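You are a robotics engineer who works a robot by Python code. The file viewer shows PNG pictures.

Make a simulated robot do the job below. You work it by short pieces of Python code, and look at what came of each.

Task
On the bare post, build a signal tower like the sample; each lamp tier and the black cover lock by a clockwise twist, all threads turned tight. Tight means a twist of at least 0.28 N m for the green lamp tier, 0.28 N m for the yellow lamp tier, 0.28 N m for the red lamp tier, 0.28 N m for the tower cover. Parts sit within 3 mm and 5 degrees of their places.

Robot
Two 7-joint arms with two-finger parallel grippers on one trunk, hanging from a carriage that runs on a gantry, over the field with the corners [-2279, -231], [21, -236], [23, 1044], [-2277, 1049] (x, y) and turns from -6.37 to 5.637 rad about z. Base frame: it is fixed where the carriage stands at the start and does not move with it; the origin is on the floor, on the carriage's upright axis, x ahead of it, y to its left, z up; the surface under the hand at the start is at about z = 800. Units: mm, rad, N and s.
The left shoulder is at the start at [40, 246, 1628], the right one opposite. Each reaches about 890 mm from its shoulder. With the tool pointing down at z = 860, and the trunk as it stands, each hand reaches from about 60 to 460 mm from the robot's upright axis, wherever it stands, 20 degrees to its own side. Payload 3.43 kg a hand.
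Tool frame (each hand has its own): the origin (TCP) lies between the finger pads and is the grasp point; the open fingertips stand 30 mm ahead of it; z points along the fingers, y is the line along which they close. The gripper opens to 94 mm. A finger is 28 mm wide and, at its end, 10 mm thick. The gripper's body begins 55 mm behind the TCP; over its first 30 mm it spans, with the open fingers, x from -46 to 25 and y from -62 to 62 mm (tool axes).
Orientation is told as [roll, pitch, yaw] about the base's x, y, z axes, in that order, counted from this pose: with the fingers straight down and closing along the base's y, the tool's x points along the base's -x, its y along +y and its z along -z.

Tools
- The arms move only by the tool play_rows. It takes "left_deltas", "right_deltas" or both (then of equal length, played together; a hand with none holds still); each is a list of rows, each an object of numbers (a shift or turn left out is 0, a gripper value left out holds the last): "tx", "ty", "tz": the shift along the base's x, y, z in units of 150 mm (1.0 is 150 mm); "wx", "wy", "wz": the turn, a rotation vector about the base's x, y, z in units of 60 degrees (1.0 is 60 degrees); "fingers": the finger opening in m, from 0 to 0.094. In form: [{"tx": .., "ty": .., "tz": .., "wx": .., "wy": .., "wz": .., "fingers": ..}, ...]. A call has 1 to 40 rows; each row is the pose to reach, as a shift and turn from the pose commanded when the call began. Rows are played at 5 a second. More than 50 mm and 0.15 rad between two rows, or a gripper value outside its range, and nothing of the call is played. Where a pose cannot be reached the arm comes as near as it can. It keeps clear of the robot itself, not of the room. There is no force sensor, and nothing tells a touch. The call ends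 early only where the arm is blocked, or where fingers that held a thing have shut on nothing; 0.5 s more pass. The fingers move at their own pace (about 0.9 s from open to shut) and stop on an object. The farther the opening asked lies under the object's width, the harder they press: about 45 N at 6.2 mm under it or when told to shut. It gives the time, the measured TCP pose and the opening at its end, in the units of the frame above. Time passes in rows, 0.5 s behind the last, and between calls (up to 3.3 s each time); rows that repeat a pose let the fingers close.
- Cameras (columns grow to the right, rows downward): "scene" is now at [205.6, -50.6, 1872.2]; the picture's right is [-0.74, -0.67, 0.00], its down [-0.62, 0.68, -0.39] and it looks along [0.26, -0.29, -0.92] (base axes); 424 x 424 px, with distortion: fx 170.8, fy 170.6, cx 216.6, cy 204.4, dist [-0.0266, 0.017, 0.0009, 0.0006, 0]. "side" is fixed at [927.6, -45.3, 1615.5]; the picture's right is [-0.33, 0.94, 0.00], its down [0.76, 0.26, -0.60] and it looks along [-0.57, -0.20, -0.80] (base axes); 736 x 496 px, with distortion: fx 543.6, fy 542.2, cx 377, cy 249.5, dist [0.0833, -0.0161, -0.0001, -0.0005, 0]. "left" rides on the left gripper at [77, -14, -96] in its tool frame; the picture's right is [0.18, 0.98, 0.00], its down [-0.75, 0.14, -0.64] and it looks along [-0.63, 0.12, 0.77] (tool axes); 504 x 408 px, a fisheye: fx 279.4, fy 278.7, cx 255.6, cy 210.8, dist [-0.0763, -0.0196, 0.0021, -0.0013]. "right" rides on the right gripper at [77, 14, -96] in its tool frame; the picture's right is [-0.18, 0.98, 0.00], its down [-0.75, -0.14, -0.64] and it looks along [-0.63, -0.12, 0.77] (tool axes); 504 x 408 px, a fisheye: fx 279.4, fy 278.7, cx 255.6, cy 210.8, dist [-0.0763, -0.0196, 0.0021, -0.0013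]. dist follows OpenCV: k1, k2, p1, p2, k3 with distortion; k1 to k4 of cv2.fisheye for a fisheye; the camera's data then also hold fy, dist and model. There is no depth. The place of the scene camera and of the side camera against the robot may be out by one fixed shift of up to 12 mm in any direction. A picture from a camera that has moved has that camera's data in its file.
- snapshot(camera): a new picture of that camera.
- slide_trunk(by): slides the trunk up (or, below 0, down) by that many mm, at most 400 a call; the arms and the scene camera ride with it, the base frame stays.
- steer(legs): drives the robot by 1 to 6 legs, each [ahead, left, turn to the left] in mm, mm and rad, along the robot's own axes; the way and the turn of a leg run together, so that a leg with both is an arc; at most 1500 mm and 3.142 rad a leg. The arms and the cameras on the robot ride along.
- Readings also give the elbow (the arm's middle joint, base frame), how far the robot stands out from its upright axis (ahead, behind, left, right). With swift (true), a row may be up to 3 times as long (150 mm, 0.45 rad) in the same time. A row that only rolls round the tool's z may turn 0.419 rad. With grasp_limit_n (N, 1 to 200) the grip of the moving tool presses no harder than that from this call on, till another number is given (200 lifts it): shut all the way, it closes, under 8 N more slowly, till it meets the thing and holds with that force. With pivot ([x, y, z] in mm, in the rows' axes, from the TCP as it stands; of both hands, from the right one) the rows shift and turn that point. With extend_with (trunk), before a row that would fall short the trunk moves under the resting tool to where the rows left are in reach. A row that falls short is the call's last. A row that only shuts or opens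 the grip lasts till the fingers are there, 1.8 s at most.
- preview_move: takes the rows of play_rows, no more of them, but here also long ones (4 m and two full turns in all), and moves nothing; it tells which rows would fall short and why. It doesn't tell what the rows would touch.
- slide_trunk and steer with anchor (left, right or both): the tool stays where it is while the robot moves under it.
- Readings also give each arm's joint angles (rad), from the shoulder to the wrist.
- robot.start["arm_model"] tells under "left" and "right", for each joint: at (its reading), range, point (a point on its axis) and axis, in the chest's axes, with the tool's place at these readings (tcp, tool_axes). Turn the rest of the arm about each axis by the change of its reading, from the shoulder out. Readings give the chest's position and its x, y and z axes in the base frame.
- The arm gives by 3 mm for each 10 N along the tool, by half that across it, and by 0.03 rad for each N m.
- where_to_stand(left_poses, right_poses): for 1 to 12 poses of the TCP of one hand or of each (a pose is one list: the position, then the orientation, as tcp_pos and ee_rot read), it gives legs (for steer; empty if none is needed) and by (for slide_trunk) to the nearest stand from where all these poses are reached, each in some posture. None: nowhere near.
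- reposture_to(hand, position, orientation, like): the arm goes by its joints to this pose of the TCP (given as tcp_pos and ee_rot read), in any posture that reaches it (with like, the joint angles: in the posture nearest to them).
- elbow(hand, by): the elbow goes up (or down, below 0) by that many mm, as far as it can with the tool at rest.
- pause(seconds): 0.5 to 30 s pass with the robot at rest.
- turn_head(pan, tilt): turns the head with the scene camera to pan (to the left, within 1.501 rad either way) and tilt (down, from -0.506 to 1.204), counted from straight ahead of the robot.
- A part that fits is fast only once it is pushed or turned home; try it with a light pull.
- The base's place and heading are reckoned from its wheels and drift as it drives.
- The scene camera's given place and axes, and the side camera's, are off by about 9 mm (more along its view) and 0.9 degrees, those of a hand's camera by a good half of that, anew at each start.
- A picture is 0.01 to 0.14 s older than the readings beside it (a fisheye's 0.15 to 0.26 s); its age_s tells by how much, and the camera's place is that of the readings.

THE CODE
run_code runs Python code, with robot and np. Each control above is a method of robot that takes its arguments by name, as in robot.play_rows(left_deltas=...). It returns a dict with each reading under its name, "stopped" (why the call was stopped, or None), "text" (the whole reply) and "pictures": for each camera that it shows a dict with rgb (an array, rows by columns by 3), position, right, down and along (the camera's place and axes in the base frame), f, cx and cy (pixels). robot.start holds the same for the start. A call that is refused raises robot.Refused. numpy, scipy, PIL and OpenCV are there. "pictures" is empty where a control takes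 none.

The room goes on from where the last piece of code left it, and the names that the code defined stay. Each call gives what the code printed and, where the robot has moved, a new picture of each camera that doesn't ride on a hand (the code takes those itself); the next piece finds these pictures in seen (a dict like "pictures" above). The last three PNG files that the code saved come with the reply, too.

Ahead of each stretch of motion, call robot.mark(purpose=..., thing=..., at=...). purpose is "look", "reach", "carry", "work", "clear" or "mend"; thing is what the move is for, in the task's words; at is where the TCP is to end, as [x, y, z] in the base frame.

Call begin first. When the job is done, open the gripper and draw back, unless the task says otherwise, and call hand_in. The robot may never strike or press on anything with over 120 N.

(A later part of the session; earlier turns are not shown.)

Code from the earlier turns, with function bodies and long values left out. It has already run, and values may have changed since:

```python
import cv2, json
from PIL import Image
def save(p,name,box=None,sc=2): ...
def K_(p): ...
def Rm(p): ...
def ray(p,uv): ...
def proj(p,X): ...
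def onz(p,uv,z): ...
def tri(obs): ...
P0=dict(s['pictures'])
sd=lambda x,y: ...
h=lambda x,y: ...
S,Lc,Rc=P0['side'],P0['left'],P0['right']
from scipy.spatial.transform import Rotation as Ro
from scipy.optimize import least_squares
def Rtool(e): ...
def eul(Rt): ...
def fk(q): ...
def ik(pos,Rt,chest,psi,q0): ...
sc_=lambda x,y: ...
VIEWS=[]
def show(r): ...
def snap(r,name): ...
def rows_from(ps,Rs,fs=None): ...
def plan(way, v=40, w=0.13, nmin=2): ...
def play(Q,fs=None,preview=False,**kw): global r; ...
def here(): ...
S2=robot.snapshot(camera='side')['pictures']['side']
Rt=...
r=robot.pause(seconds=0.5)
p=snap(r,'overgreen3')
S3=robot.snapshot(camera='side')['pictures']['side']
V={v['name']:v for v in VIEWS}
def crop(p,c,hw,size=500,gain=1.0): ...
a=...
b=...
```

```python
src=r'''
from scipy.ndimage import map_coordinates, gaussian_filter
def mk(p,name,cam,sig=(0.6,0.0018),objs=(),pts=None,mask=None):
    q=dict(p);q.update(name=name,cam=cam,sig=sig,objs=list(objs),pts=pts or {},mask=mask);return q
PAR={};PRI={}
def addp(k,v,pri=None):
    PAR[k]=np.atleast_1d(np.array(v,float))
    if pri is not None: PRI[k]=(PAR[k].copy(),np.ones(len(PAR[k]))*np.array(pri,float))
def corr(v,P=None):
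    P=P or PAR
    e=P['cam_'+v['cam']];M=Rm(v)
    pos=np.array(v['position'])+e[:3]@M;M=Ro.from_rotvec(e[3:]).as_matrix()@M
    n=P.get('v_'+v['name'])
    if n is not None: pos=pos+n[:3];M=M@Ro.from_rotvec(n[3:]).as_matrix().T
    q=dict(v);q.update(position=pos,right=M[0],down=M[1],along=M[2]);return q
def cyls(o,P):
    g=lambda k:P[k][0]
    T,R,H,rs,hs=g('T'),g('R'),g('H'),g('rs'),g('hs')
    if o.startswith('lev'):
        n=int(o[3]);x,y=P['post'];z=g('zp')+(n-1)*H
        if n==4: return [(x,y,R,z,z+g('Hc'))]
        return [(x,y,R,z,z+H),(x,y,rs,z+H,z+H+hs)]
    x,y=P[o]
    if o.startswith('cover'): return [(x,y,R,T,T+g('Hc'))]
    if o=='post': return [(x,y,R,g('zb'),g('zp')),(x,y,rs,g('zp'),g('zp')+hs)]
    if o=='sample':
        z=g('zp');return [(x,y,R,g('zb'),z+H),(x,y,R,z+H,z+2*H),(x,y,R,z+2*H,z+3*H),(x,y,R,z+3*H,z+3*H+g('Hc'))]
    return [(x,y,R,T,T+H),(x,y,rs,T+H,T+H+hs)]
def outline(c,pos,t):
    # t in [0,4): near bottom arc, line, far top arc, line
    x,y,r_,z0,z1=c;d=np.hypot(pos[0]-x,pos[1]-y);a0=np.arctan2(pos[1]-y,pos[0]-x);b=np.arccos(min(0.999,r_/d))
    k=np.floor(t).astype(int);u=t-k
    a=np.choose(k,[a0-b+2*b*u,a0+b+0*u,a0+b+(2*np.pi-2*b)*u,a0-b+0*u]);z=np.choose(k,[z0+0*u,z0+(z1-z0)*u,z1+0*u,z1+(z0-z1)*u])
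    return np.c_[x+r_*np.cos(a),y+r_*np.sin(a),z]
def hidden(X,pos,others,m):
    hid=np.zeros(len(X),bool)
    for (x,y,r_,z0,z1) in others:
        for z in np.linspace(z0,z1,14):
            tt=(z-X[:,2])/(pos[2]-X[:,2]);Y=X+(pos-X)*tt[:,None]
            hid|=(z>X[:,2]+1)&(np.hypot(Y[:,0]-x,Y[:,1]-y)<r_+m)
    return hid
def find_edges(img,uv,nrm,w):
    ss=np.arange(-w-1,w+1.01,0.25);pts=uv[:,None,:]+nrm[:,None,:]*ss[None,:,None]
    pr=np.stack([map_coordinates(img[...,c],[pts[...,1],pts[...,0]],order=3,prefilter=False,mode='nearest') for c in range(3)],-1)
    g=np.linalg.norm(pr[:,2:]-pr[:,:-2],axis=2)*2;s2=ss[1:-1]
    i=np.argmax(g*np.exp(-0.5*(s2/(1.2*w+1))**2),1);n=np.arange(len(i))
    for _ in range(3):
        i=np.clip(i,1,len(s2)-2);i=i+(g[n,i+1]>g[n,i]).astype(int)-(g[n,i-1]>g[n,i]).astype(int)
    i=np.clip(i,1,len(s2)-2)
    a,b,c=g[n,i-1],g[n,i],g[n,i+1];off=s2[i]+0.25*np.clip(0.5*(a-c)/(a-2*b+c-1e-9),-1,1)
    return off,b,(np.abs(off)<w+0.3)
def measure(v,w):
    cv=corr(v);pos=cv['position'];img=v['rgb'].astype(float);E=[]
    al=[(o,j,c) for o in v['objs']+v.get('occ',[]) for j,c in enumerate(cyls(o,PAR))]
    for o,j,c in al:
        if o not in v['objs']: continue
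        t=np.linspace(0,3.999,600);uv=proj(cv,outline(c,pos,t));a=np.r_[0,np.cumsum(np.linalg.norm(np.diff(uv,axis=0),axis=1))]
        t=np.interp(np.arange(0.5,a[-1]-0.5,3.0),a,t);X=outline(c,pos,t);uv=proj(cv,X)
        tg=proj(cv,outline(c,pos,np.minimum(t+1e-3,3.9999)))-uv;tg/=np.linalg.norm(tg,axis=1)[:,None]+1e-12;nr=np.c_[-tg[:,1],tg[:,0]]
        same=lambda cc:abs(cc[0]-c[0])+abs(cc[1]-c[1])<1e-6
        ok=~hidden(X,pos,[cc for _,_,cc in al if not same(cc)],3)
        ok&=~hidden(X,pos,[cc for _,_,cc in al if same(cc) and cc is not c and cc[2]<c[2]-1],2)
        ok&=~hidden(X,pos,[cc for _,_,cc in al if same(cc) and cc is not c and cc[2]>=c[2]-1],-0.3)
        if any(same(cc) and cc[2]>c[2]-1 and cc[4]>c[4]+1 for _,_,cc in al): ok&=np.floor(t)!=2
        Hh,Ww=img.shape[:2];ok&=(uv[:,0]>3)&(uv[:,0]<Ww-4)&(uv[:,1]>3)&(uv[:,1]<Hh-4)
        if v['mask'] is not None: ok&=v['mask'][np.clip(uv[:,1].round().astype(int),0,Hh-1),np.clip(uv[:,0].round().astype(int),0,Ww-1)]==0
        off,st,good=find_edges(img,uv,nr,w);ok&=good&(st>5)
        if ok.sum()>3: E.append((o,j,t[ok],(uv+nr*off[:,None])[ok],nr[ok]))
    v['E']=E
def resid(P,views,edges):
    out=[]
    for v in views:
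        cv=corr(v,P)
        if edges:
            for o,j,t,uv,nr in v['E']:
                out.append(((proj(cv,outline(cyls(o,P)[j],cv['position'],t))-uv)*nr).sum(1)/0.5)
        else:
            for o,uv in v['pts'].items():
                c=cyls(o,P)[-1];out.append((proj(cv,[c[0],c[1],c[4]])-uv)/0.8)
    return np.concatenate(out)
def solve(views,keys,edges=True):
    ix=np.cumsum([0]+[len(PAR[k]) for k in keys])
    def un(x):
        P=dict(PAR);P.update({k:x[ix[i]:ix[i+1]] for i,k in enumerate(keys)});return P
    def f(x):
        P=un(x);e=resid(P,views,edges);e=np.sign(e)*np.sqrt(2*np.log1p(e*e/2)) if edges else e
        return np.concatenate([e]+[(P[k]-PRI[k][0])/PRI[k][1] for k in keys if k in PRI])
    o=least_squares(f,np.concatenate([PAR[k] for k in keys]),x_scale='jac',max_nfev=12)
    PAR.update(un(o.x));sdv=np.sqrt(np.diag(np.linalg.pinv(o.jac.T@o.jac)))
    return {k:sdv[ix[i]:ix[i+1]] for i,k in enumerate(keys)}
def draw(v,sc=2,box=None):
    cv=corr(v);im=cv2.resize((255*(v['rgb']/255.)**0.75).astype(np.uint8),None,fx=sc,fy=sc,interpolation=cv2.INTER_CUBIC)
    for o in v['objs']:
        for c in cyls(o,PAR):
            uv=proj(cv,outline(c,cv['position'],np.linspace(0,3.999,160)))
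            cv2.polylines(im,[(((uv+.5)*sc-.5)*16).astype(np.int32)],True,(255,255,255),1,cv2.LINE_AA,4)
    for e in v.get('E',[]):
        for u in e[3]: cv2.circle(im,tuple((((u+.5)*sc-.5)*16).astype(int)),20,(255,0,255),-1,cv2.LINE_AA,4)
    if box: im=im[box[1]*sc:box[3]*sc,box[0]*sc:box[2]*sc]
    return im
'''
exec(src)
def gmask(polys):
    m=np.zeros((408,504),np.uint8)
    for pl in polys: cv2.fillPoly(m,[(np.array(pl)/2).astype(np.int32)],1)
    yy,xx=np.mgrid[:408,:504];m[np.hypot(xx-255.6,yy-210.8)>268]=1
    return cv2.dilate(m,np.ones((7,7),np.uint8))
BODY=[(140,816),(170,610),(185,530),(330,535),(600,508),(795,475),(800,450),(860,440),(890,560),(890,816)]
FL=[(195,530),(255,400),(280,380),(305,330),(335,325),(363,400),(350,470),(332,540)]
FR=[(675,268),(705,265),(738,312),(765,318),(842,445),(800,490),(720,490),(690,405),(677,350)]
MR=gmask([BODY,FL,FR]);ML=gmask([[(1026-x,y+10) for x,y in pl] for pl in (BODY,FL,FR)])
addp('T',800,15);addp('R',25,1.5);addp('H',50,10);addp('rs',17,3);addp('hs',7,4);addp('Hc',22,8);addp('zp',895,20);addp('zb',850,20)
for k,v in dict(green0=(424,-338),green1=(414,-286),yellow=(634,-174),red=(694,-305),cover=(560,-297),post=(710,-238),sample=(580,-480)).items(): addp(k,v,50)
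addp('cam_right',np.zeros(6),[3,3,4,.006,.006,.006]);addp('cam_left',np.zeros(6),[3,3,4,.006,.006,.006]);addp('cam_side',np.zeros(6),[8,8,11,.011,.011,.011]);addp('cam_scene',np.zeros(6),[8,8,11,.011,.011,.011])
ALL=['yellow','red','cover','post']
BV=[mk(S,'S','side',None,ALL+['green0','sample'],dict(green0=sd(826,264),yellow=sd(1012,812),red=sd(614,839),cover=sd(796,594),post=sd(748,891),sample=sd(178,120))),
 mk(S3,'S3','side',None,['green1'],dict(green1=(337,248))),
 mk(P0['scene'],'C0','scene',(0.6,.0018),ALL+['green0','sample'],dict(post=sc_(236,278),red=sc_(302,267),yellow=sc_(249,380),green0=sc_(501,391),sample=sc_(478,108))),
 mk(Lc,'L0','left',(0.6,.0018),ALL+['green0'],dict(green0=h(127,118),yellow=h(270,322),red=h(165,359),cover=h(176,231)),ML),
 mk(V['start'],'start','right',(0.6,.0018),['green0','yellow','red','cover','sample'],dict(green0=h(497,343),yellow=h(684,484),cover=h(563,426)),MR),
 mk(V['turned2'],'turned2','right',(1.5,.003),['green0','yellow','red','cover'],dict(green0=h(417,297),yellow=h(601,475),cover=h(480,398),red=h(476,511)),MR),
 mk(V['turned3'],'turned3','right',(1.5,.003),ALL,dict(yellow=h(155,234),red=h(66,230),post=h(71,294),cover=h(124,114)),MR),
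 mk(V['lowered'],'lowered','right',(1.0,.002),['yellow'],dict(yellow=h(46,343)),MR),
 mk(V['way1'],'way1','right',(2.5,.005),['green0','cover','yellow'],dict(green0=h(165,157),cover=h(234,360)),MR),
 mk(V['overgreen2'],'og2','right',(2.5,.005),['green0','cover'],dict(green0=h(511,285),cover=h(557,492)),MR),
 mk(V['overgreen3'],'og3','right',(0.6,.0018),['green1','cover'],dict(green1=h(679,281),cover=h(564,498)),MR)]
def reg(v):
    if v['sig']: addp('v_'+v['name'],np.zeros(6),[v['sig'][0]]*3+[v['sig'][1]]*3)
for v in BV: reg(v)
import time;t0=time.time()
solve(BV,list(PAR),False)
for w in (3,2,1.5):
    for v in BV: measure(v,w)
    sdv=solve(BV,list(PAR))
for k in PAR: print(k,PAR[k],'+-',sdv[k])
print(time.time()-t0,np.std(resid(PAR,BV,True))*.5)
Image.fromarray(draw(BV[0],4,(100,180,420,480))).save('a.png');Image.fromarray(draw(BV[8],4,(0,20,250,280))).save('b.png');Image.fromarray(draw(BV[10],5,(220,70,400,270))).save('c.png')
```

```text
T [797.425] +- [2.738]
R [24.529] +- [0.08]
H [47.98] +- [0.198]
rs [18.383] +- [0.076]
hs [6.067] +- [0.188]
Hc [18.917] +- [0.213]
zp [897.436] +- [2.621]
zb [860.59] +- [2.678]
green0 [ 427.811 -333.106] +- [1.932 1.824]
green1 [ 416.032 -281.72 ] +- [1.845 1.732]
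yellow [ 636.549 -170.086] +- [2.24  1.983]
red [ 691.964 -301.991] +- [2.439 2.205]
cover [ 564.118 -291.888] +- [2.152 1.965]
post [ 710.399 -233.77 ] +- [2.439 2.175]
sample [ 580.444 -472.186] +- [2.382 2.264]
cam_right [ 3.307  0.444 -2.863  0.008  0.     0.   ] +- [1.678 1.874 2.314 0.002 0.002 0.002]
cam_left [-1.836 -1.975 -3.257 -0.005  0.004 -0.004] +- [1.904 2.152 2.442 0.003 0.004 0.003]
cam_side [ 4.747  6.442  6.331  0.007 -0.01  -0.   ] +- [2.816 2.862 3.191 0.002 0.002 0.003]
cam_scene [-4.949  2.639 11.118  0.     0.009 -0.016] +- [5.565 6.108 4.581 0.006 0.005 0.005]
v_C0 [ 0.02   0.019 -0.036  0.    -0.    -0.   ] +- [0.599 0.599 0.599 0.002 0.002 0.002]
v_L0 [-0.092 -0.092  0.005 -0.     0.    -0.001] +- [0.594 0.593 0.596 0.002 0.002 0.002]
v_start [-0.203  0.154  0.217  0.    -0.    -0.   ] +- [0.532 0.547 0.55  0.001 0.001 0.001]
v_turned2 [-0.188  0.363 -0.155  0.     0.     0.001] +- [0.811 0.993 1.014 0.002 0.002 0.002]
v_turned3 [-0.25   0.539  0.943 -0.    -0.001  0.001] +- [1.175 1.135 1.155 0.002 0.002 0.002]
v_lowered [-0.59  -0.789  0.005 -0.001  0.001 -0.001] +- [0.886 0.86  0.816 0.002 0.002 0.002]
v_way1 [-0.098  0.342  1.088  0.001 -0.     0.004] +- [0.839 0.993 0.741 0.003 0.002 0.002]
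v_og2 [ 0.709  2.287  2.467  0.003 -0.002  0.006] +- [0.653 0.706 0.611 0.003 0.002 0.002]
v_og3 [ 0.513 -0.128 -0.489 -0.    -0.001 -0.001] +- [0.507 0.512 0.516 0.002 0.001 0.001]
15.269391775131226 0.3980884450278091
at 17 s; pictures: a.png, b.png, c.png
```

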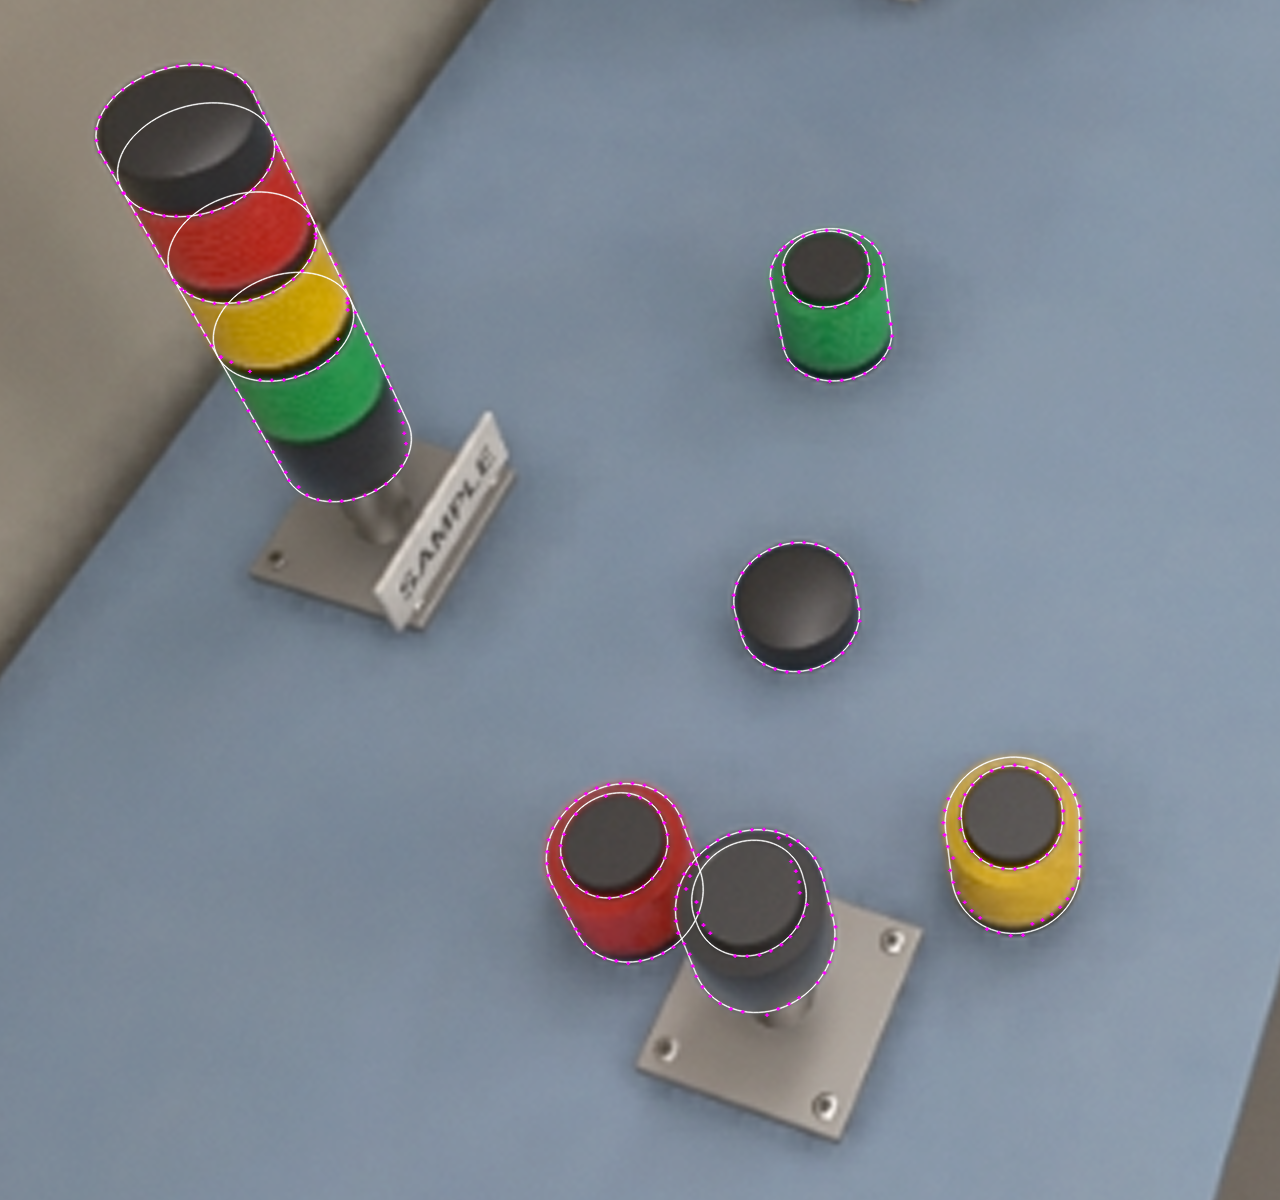

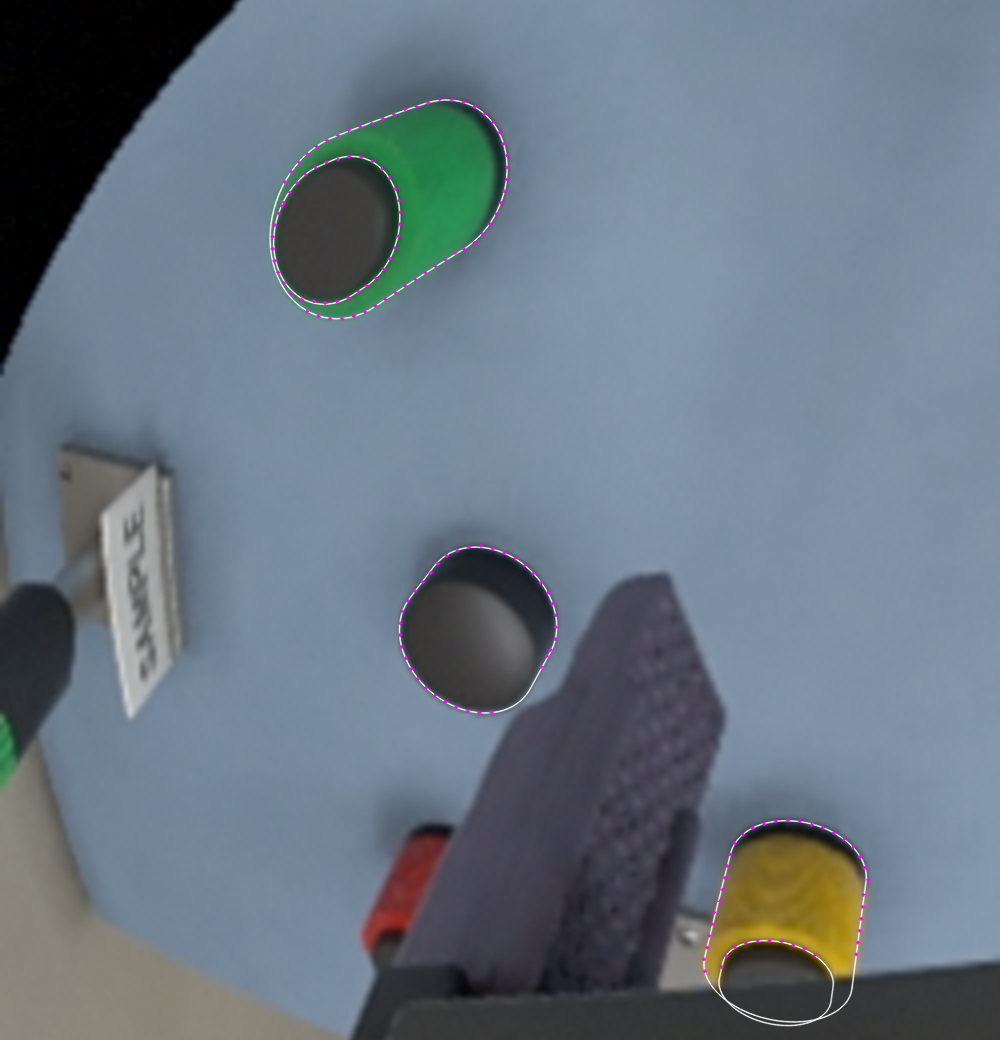

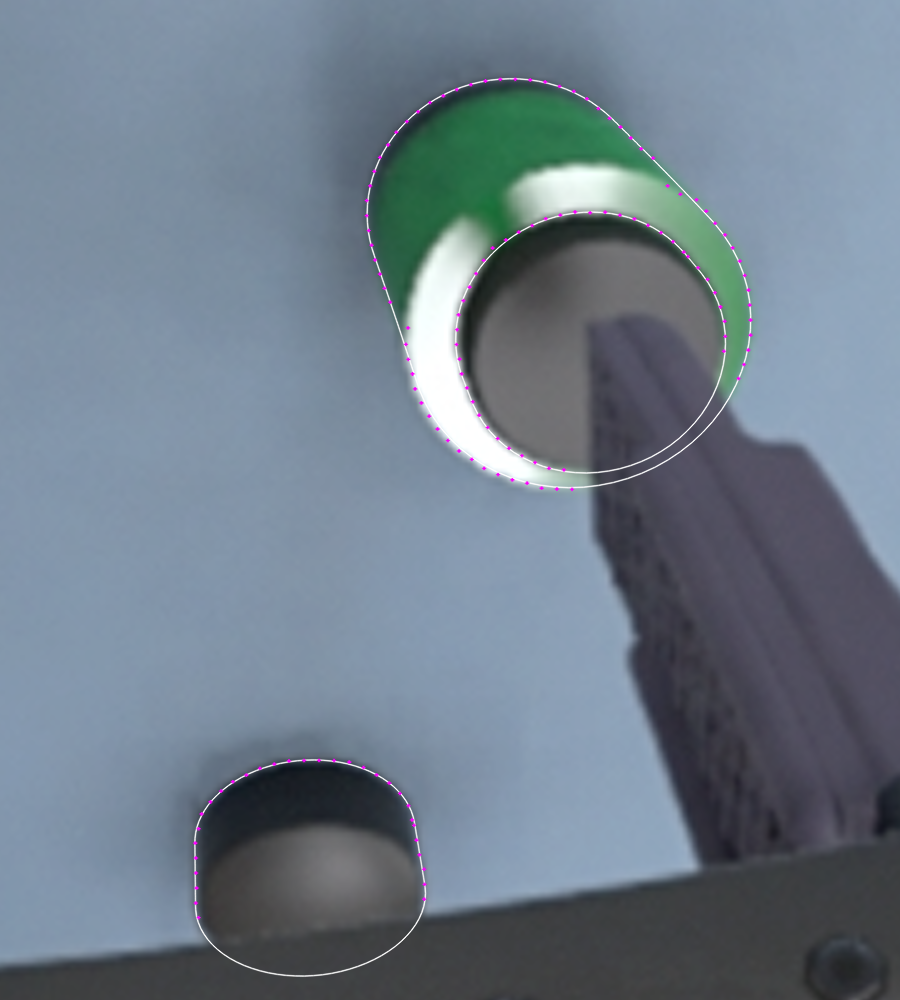

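```python
p=V['overgreen2']
def tcam():
    rt=np.array([-0.1838,0.9830,0.]);al=np.array([-0.6313,-0.1180,0.7665]);al/=np.linalg.norm(al);rt-=al*(rt@al);rt/=np.linalg.norm(rt)
    q=dict(p);q.update(position=np.array([76.6,14.0,-96.4]),right=rt,down=np.cross(al,rt),along=al,cam='right',name='tool');return q
TC=tcam()
def grid(p,box,sc,gain=1.7):
    im=cv2.resize((255*(p['rgb'][box[1]:box[3],box[0]:box[2]]/255.)**(1/gain)).astype(np.uint8),None,fx=sc,fy=sc,interpolation=cv2.INTER_CUBIC)
    return im
ims=[]
for box,sg in [((100,155,200,275),-1),((325,125,425,245),1)]:
    im=grid(p,box,8)
    for cam,col in ((TC,(255,0,0)),(corr(TC),(0,255,0))):
        for X in [(0,47,30),(0,57,30),(14,47,0),(-14,47,0),(14,47,-20),(-14,47,-20),(14,47,30),(-14,47,30)]:
            u=(proj(cam,np.array(X)*[1,sg,1])-box[:2]+.5)*8-.5;cv2.circle(im,tuple(u.astype(int)),3,col,-1)
    ims.append(im)
Image.fromarray(np.hstack(ims)).save('a.png')
print(corr(TC)['position'])
```

```text
[ 77.465  17.526 -98.88 ]
at 17 s; pictures: a.png
```

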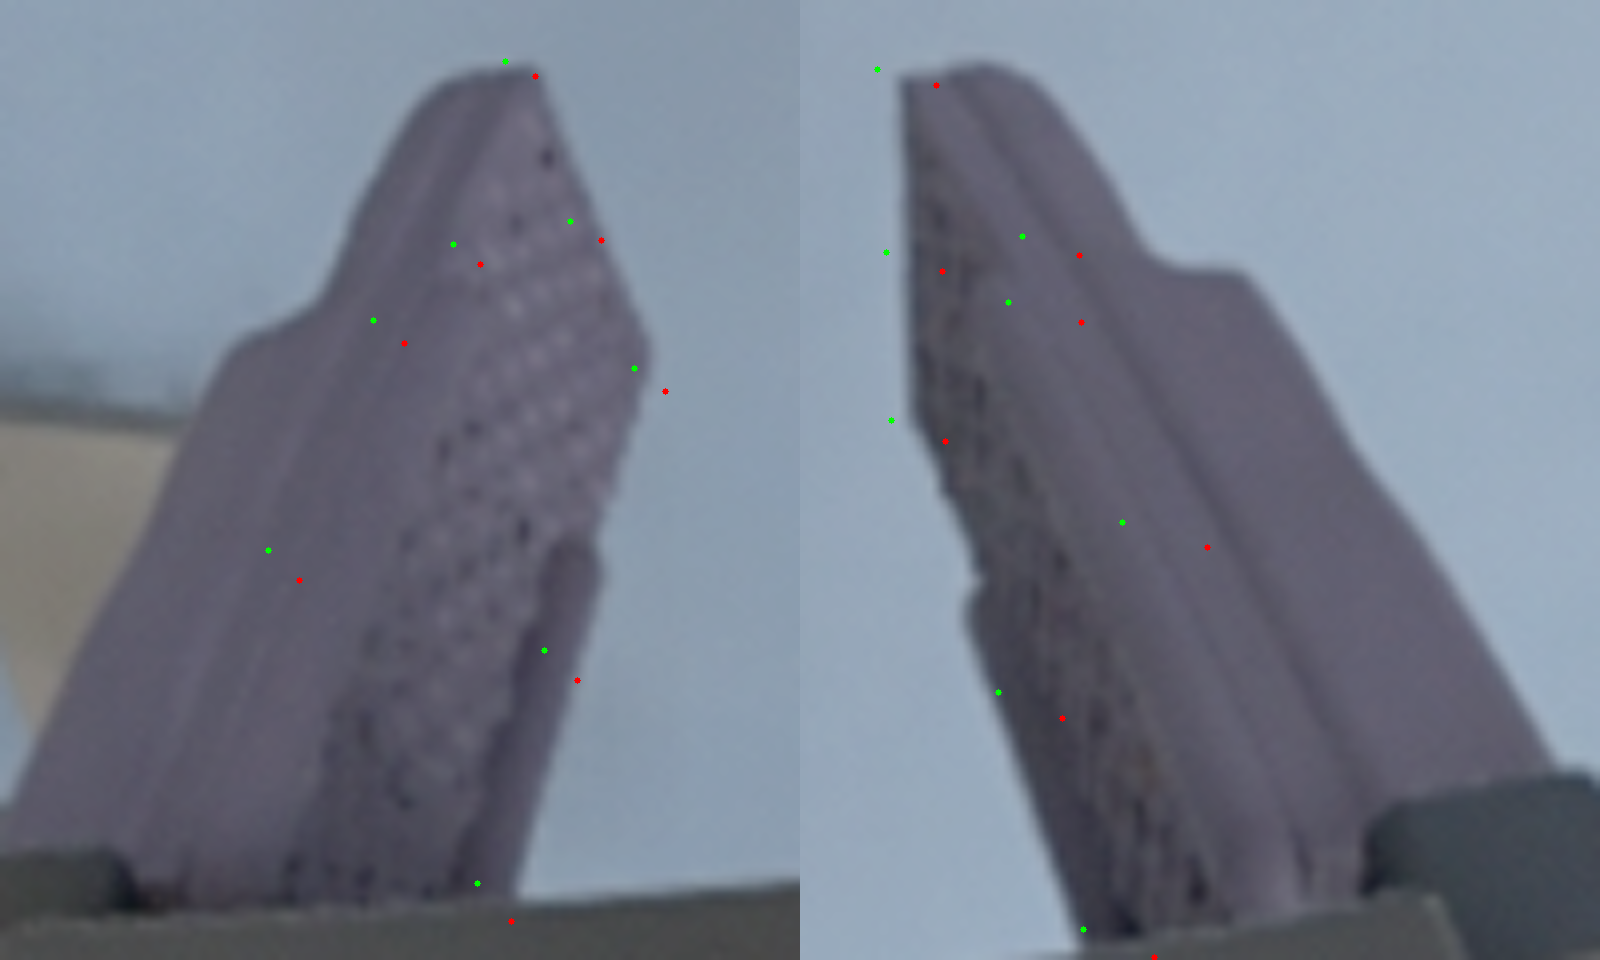

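```python
f8=lambda x,y,b:((x+.5)/8-.5+b[0],(y+.5)/8-.5+b[1])
TIPS=np.array([f8(538,66,(100,155)),f8(653,352,(100,155)),f8(100,74,(325,125)),f8(112,412,(325,125))])
SCR=np.array([h(217,581),h(778,529),h(313,581),h(643,553)])
addp('tip',[13.7,47,30],[0.7,0.3,0.7]);addp('scr',[15,-60,45,27],[8,8,15,15])
_res0=resid
def resid(P,views,edges):
    c=corr(TC,P);w,o,z=P['tip'];x,zz,y1,y2=P['scr']
    a=(proj(c,[[w,-o,z],[-w,-o,z],[w,o,z],[-w,o,z]])-TIPS)/0.6
    b=(proj(c,[[x,-y1,zz],[x,y1,zz],[x,-y2,zz],[x,y2,zz]])-SCR)/1.0
    return np.r_[_res0(P,views,edges),a.ravel(),b.ravel()]
solve(BV,['scr'],False)
PAR['cam_right'][0]=1.5;solve(BV,['scr'],False)
for w in (1.5,1.5):
    sdv=solve(BV,list(PAR))
    for v in BV: measure(v,w)
for k in PAR:
    if not k.startswith('v_'): print(k,PAR[k],'+-',sdv[k])
print(resid(PAR,BV,True)[-16:],corr(TC)['position'])
```

```text
T [797.725] +- [1.466]
R [24.556] +- [0.069]
H [48.022] +- [0.181]
rs [18.406] +- [0.068]
hs [6.058] +- [0.187]
Hc [18.974] +- [0.21]
zp [897.842] +- [1.369]
zb [860.98] +- [1.425]
green0 [ 428.116 -334.847] +- [0.865 0.573]
green1 [ 416.352 -283.4  ] +- [0.8   0.535]
yellow [ 637.19  -171.671] +- [1.212 0.832]
red [ 692.664 -303.755] +- [1.341 0.916]
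cover [ 564.637 -293.617] +- [1.079 0.7  ]
post [ 711.191 -235.439] +- [1.373 0.949]
sample [ 580.912 -474.151] +- [1.246 0.902]
cam_right [ 1.679  0.768 -3.342  0.009  0.001  0.001] +- [0.354 0.541 1.1   0.002 0.002 0.002]
cam_left [-2.883 -1.54  -3.759 -0.005  0.005 -0.004] +- [1.617 1.727 1.764 0.003 0.003 0.003]
cam_side [ 3.238  6.434  4.926  0.006 -0.01  -0.001] +- [1.86  2.09  2.256 0.002 0.002 0.002]
cam_scene [-4.438  2.031  9.916 -0.001  0.009 -0.016] +- [5.506 6.066 4.252 0.006 0.005 0.004]
tip [13.321 46.984 30.073] +- [0.234 0.277 0.673]
scr [ 23.219 -61.551  39.029  21.435] +- [1.056 1.153 0.766 0.445]
[-0.9   -0.571  0.395  0.892 -0.046  0.545 -0.18  -0.771  0.345  0.31   0.12  -0.593 -0.155  0.445 -0.133 -0.105] [ 77.823  15.936 -99.455]
at 17 s; pictures: none, as the robot has not moved
```

```python
robot.mark(purpose='reach',thing='green lamp tier',at=[416.4,-283.4,838])
Q=plan([[417.5,-290,905,0,0,0.45],[416.4,-283.4,893,0,0,0.5]],v=25)
play(np.vstack([Q,Q[-1:]]))
p=snap(r,'og4');S4=robot.snapshot(camera='side')['pictures']['side']
addp('green2',PAR['green1'],50)
n1=mk(p,'og4','right',(0.7,.002),['green2','cover'],None,MR);reg(n1);n2=mk(S4,'S4','side',None,['green2'])
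for w in (6,3,1.5):
    measure(n1,w);solve([n1],['green2','v_og4'])
print(PAR['green2'],PAR['green1'],PAR['v_og4'])
Image.fromarray(draw(n1,2)).save('a.png')
```

```text
t 18.5 stopped None tcp [415.1, -283.4, 892.1] rot [-0.001, 0.001, 0.5] open 93.9 q [-0.023, -0.246, 1.438, 1.81, 1.075, -1.559, -2.161] elbow [191.4, -48.9, 1115.6] chest [17.3, 50.4, 1453.0] [18.7, 45.3, 0.851]
   rows 6 cmd [ 416.4 -283.4  893.     0.     0.     0.5] meas-cmd [-1.3  0.  -0.9] [-0.001  0.     0.   ]
[ 416.34  -283.502] [ 416.352 -283.4  ] [ 0.41   0.277 -0.522  0.001  0.001  0.   ]
at 18 s; pictures: scene, side, a.png
```

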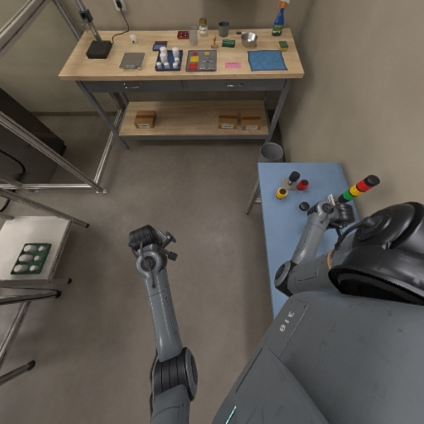

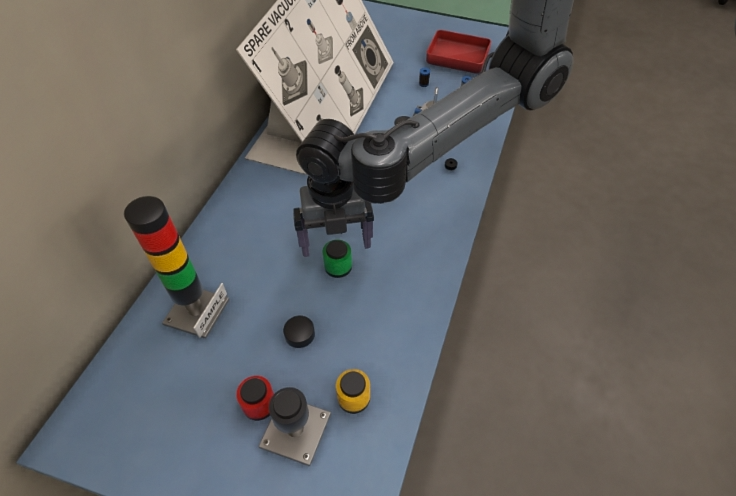

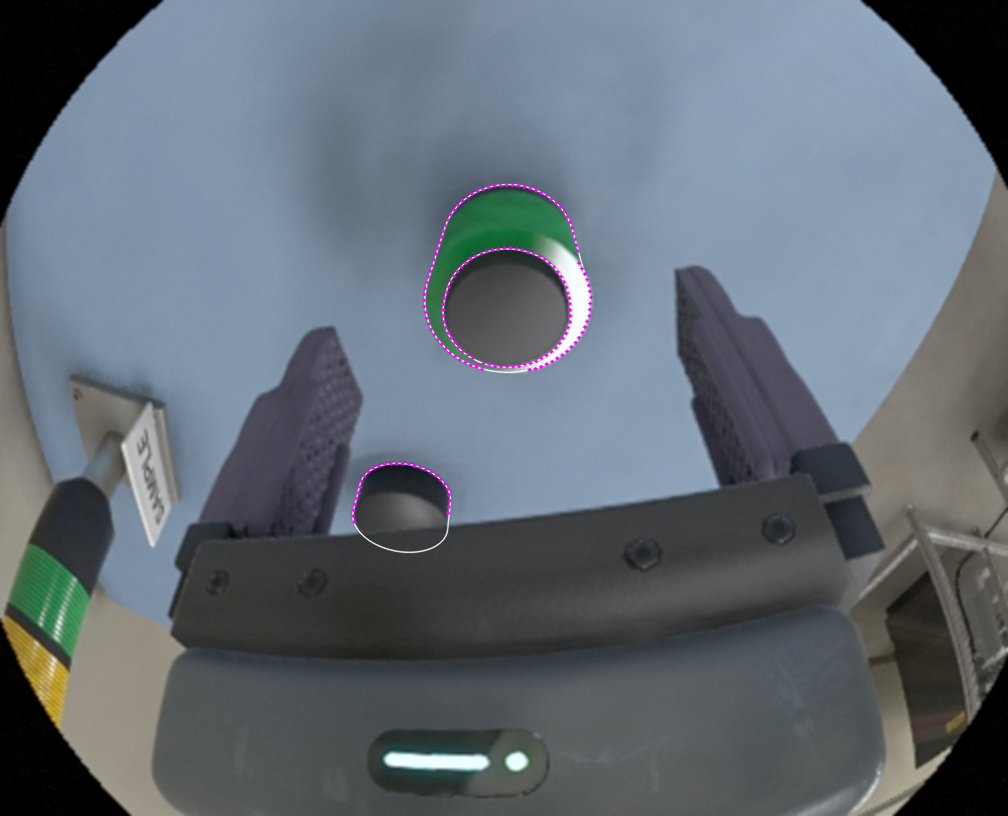

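```python
n1['objs']=['green1','cover'];measure(n1,1.5);BV.append(n1);del PAR['green2'],PRI['green2']
robot.mark(purpose='reach',thing='green lamp tier',at=[416.7,-283.4,838])
Q=plan([[416.7,-283.4,838,0,0,0.5]],v=22)
fs=list(np.linspace(0.088,0.066,len(Q)))+[0.0]
play(np.vstack([Q,Q[-1:]]),fs,grasp_limit_n=22)
p=snap(r,'ggrip');save(p,'a.png')
```

```text
t 21.0 stopped None tcp [417.8, -282.7, 837.3] rot [0.001, -0.002, 0.502] open 50.3 q [0.236, -0.192, 1.763, 1.641, 0.881, -1.321, -2.276] elbow [249.3, -1.5, 1122.6] chest [17.3, 50.4, 1453.4] [18.7, 45.3, 0.851]
   rows 6 cmd [ 416.7 -283.4  838.     0.     0.     0.5] meas-cmd [ 1.1  0.7 -0.7] [ 0.002 -0.001  0.002]
at 21 s; pictures: scene, side, a.png
```

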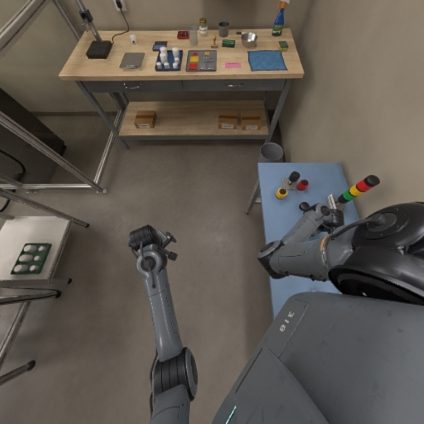

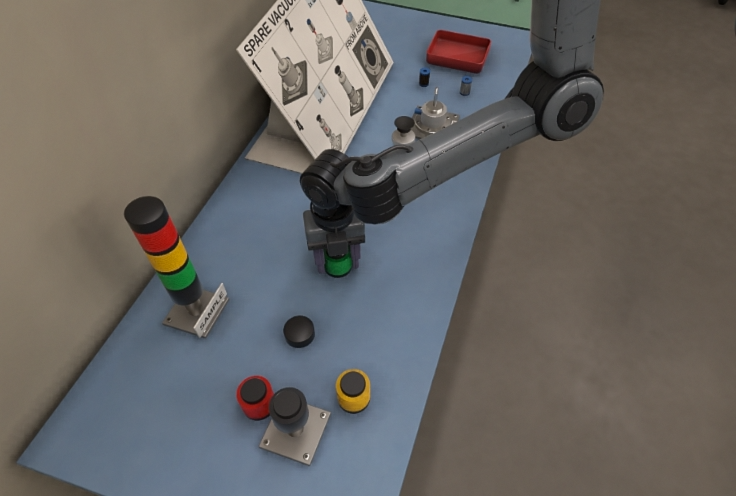

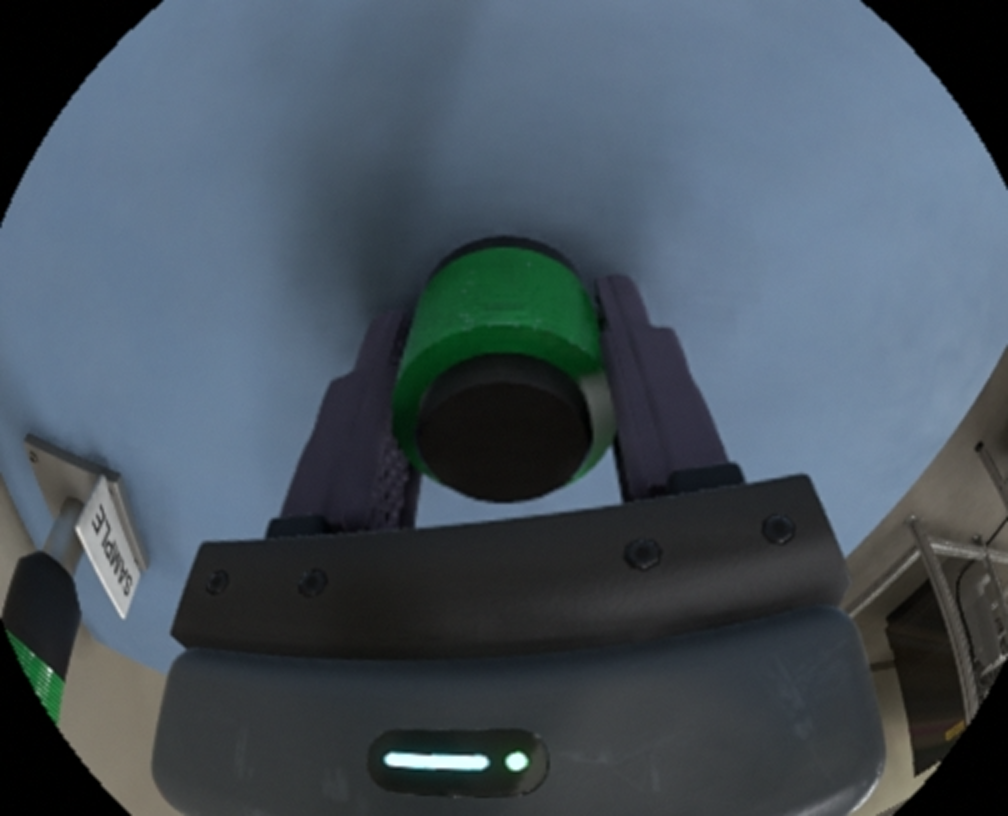

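```python
FL2=[(265,525),(330,380),(355,370),(375,312),(412,308),(395,380),(388,420),(400,455),(420,478),(415,535)]
FR2=[(598,280),(628,276),(650,325),(675,328),(730,465),(748,490),(622,505),(617,440),(620,400),(605,330)]
BODY2=[(140,816),(170,610),(195,540),(330,535),(600,508),(808,475),(850,580),(890,700),(890,816)]
MH=gmask([BODY2,FL2,FR2])
addp('green2',PAR['green1'],50)
n1=mk(p,'ggrip','right',(0.7,.002),['green2','sample'],None,MH);reg(n1);BV.append(n1)
for w in (3,1.5):
    measure(n1,w);solve([n1],['green2','v_ggrip'])
def full(n=1):
    for _ in range(n):
        for v in BV: measure(v,1.5)
        sdv=solve(BV,list(PAR))
    for k in PAR:
        if not k.startswith('v_') and k not in('cam_left','cam_scene','scr'): print(k,PAR[k],'+-',sdv[k])
full();print(PAR['v_ggrip'],PAR['v_og4'])
Image.fromarray(draw(n1,2)).save('a.png')
px,py=PAR['post']
Q=plan([[425,-282,880,0,0,0.53],[560,-259,975,0,0,1.0],[px,py,990,0,0,1.5]]);play(Q,preview=True);print(Q)
```

```text
T [797.897] +- [1.297]
R [24.563] +- [0.062]
H [47.977] +- [0.166]
rs [18.377] +- [0.056]
hs [6.146] +- [0.117]
Hc [18.875] +- [0.205]
zp [897.68] +- [1.245]
zb [860.471] +- [1.279]
green0 [ 427.729 -334.922] +- [0.787 0.474]
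green1 [ 416.093 -283.517] +- [0.72  0.439]
yellow [ 636.596 -171.928] +- [1.076 0.741]
red [ 691.998 -303.898] +- [1.187 0.809]
cover [ 564.087 -293.753] +- [0.961 0.595]
post [ 710.459 -235.729] +- [1.213 0.852]
sample [ 580.197 -474.349] +- [1.123 0.76 ]
cam_right [ 1.656  1.066 -3.251  0.007  0.001  0.   ] +- [0.318 0.525 1.091 0.001 0.002 0.002]
cam_side [ 2.983  5.681  5.959  0.007 -0.011 -0.001] +- [1.767 2.01  2.094 0.002 0.002 0.002]
tip [13.304 46.972 30.063] +- [0.236 0.276 0.673]
green2 [ 415.655 -284.993] +- [0.866 0.586]
[ 0.237  0.047  0.122 -0.001  0.002  0.   ] [ 0.166  0.313 -0.433  0.001  0.     0.   ]
11 rows: every row is in reach
[[ 418.768 -283.053  855.499    0.       0.       0.508]
 [ 429.1   -281.3    889.004    0.       0.       0.545]
 [ 453.221 -277.127  918.883    0.       0.       0.63 ]
 [ 483.569 -271.883  942.387    0.       0.       0.736]
 [ 517.166 -266.14   960.835    0.       0.       0.853]
 [ 553.204 -260.112  973.552    0.       0.       0.977]
 [ 590.393 -254.117  980.198    0.       0.       1.103]
 [ 628.106 -248.21   985.253    0.       0.       1.229]
 [ 666.226 -242.373  988.594    0.       0.       1.355]
 [ 695.705 -237.932  989.84     0.       0.       1.452]
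 [ 710.459 -235.729  990.       0.       0.       1.5  ]]
at 21 s; pictures: scene, side, a.png
```

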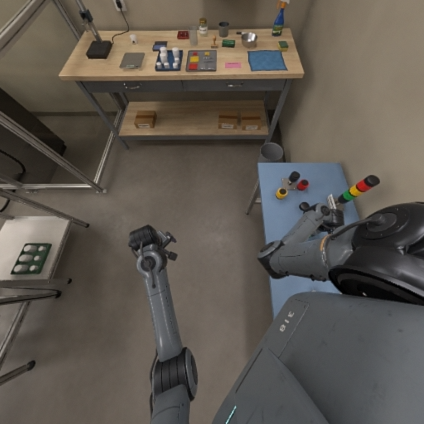

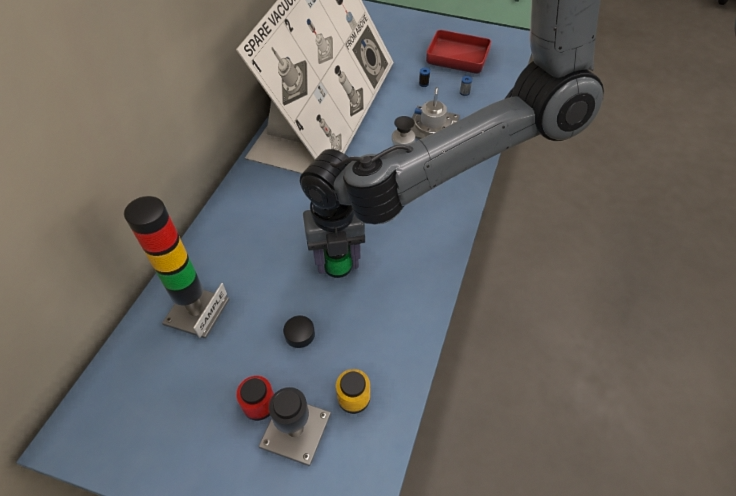

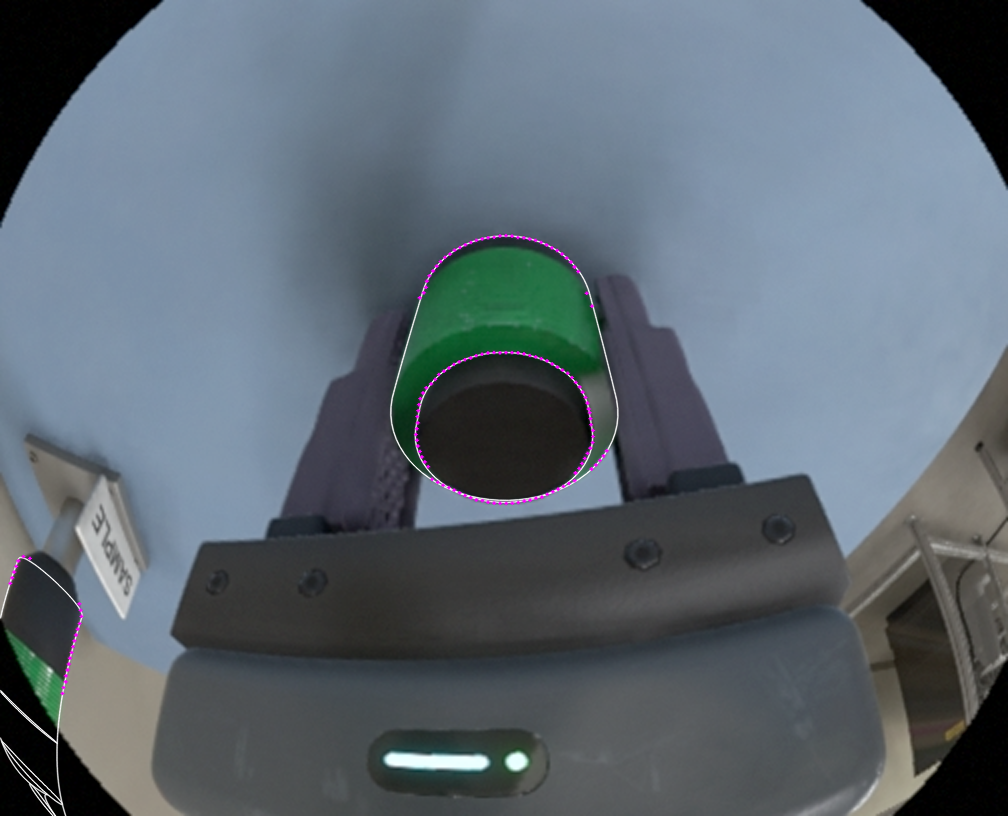

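```python
robot.mark(purpose='carry',thing='green lamp tier',at=[float(px),float(py),938])
play(np.vstack([Q,Q[-1:]]))
p=snap(r,'gpost');save(p,'a.png');save((255*(p['rgb']/255.)**0.6).astype(np.uint8),'b.png',(170,20,340,260),5)
```

```text
t 23.8 stopped None tcp [708.5, -236.6, 989.6] rot [0.0, -0.002, 1.502] open 50.3 q [0.11, 0.377, 0.962, 1.351, 0.677, -1.766, -2.32] elbow [374.2, -140.5, 1151.8] chest [17.4, 51.4, 1454.0] [18.7, 45.3, 0.851]
   rows 12 cmd [ 710.459 -235.729  990.       0.       0.       1.5  ] meas-cmd [-1.959 -0.871 -0.4  ] [ 0.002 -0.     0.002]
at 24 s; pictures: scene, side, a.png, b.png
```

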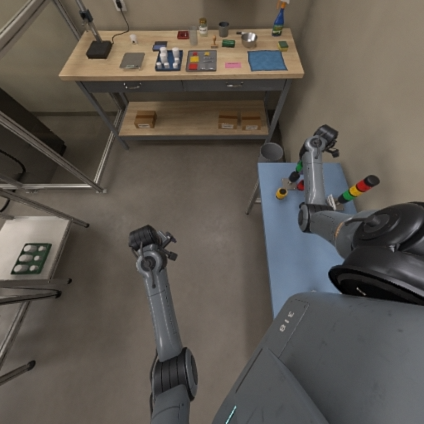

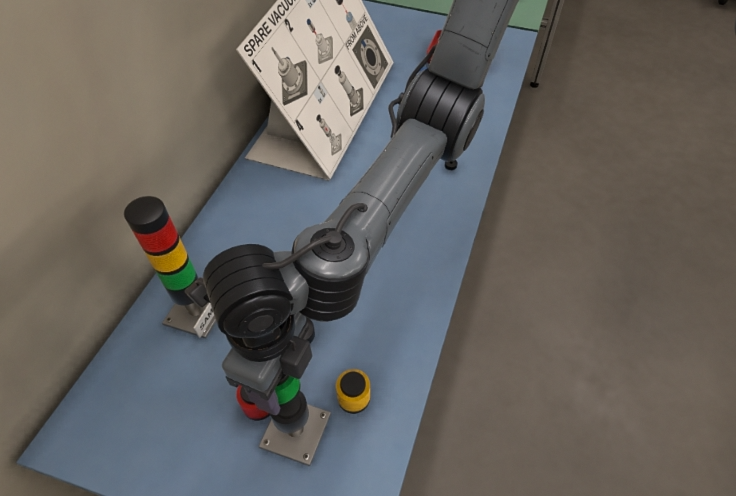

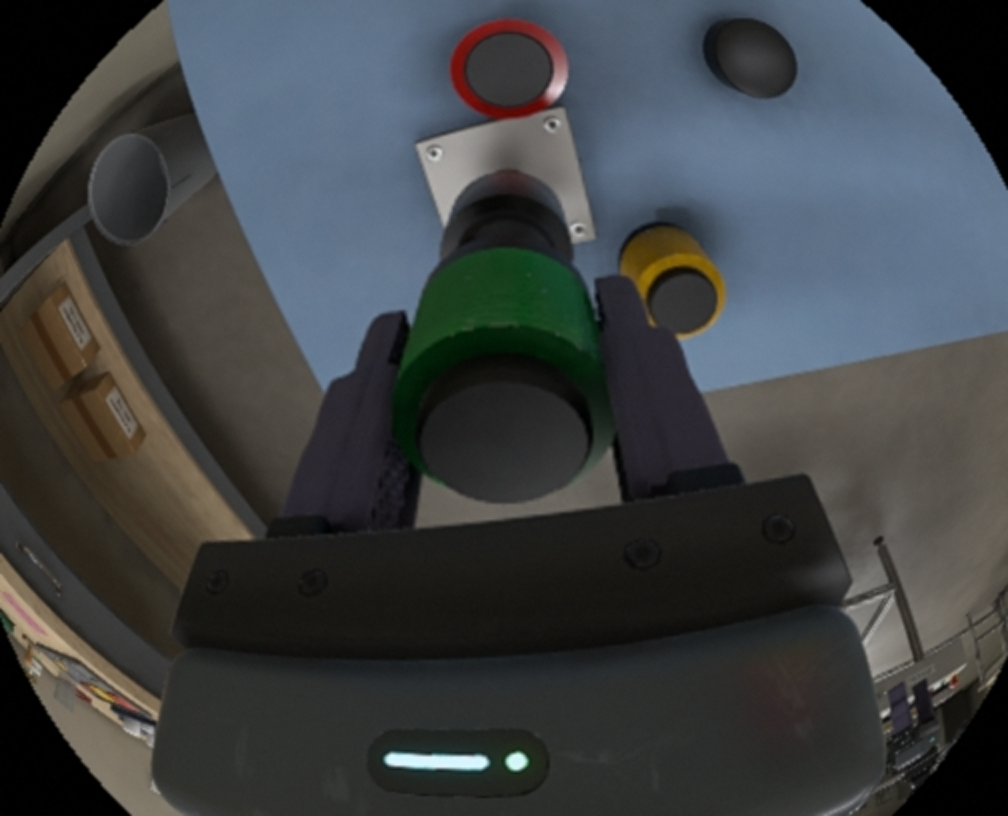

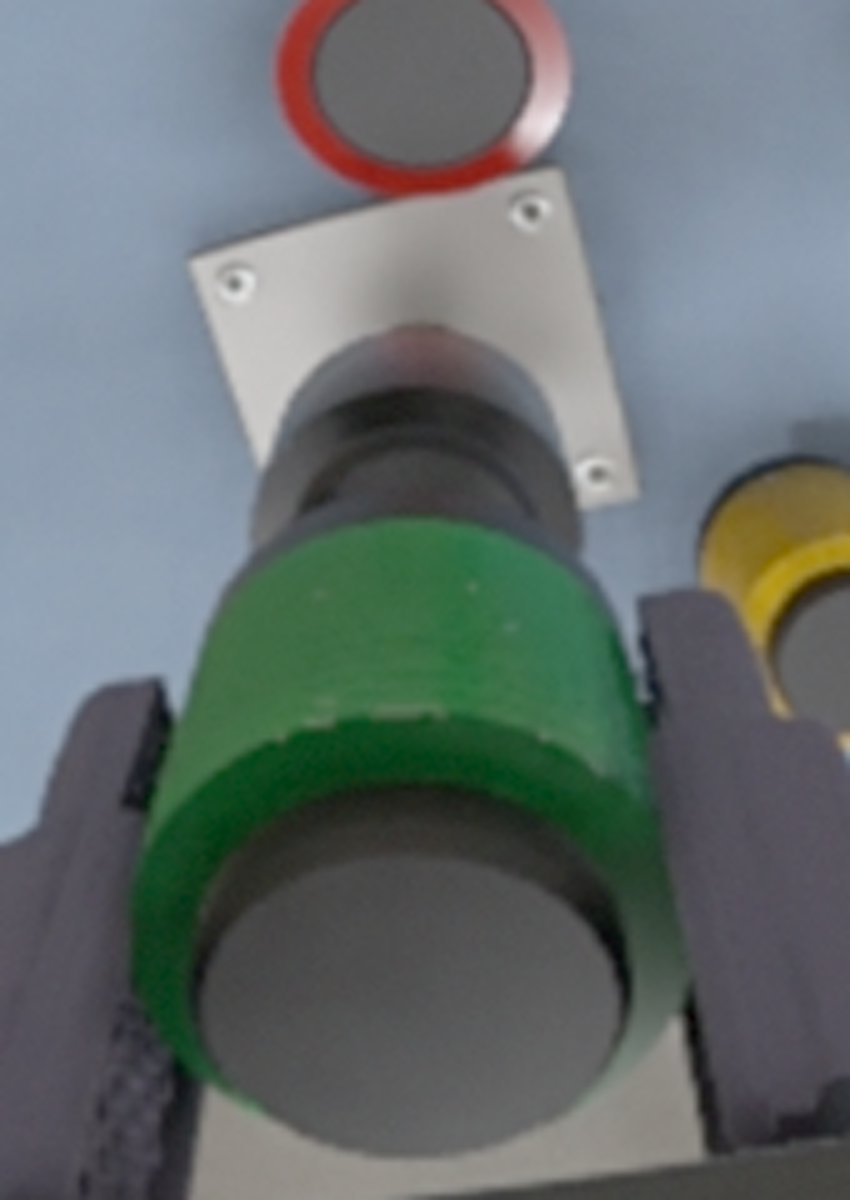

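```python
_cy0=cyls
def cyls(o,P):
    if o.startswith('held'):
        x,y,z=P[o];g=lambda k:P[k][0]
        if o.startswith('heldc'): return [(x,y,g('R'),z,z+g('Hc'))]
        return [(x,y,g('R'),z,z+g('H')),(x,y,g('rs'),z+g('H'),z+g('H')+g('hs'))]
    return _cy0(o,P)
def toolpose(v):
    c=corr(v);t=corr(TC);Rt=Rm(c).T@Rm(t);return c['position']-Rt@t['position'],Rt
gv=[v for v in BV if v['name']=='ggrip'][0];gv['objs']=['green2']
addp('held1',[p['tcp'][0],p['tcp'][1]-2,p['tcp'][2]-40],50)
n1=mk(p,'gpost','right',(0.8,.002),['post','red','yellow','cover','held1'],None,MH);reg(n1);BV.append(n1)
for w in (4,2,1.5):
    measure(n1,w);solve([n1],['held1','v_gpost'])
full(2);print(PAR['v_gpost'])
for v,X in ((gv,np.r_[PAR['green2'],PAR['T']]),(n1,PAR['held1']),(n1,np.r_[PAR['post'],PAR['zp']])):
    tp,Rt=toolpose(v);print(v['name'],tp,eul(Rt),'in tool',Rt.T@(X-tp))
Image.fromarray(draw(n1,4,(170,0,420,270))).save('a.png')
```

```text
T [797.815] +- [1.107]
R [24.618] +- [0.048]
H [47.923] +- [0.137]
rs [18.438] +- [0.043]
hs [6.22] +- [0.098]
Hc [18.873] +- [0.183]
zp [897.601] +- [1.1]
zb [861.051] +- [1.118]
green0 [ 428.118 -334.649] +- [0.611 0.46 ]
green1 [ 416.312 -283.236] +- [0.559 0.431]
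yellow [ 637.085 -171.136] +- [0.673 0.611]
red [ 692.498 -302.793] +- [0.757 0.663]
cover [ 564.576 -293.201] +- [0.65  0.521]
post [ 711.041 -234.508] +- [0.747 0.687]
sample [ 581.033 -473.612] +- [0.851 0.655]
cam_right [ 1.368  1.028 -3.305  0.007 -0.001  0.001] +- [0.299 0.513 1.01  0.001 0.001 0.002]
cam_side [ 5.468  8.08   5.651  0.004 -0.008 -0.   ] +- [1.444 1.663 1.632 0.001 0.002 0.002]
tip [13.32  46.984 30.089] +- [0.232 0.26  0.672]
green2 [ 415.573 -284.988] +- [0.877 0.776]
held1 [ 709.989 -238.246  950.386] +- [0.733 0.689 1.094]
[-0.166 -0.474 -0.892 -0.002  0.002 -0.001]
ggrip [ 416.531 -284.094  837.432] [0.003 0.001 0.503] in tool [ 1.236 -0.446 39.613]
gpost [ 709.813 -236.666  989.536] [ 0.002 -0.001  1.501] in tool [ 1.594 -0.347 39.15 ]
gpost [ 709.813 -236.666  989.536] [ 0.002 -0.001  1.501] in tool [-2.169 -1.216 91.938]
at 24 s; pictures: a.png
```

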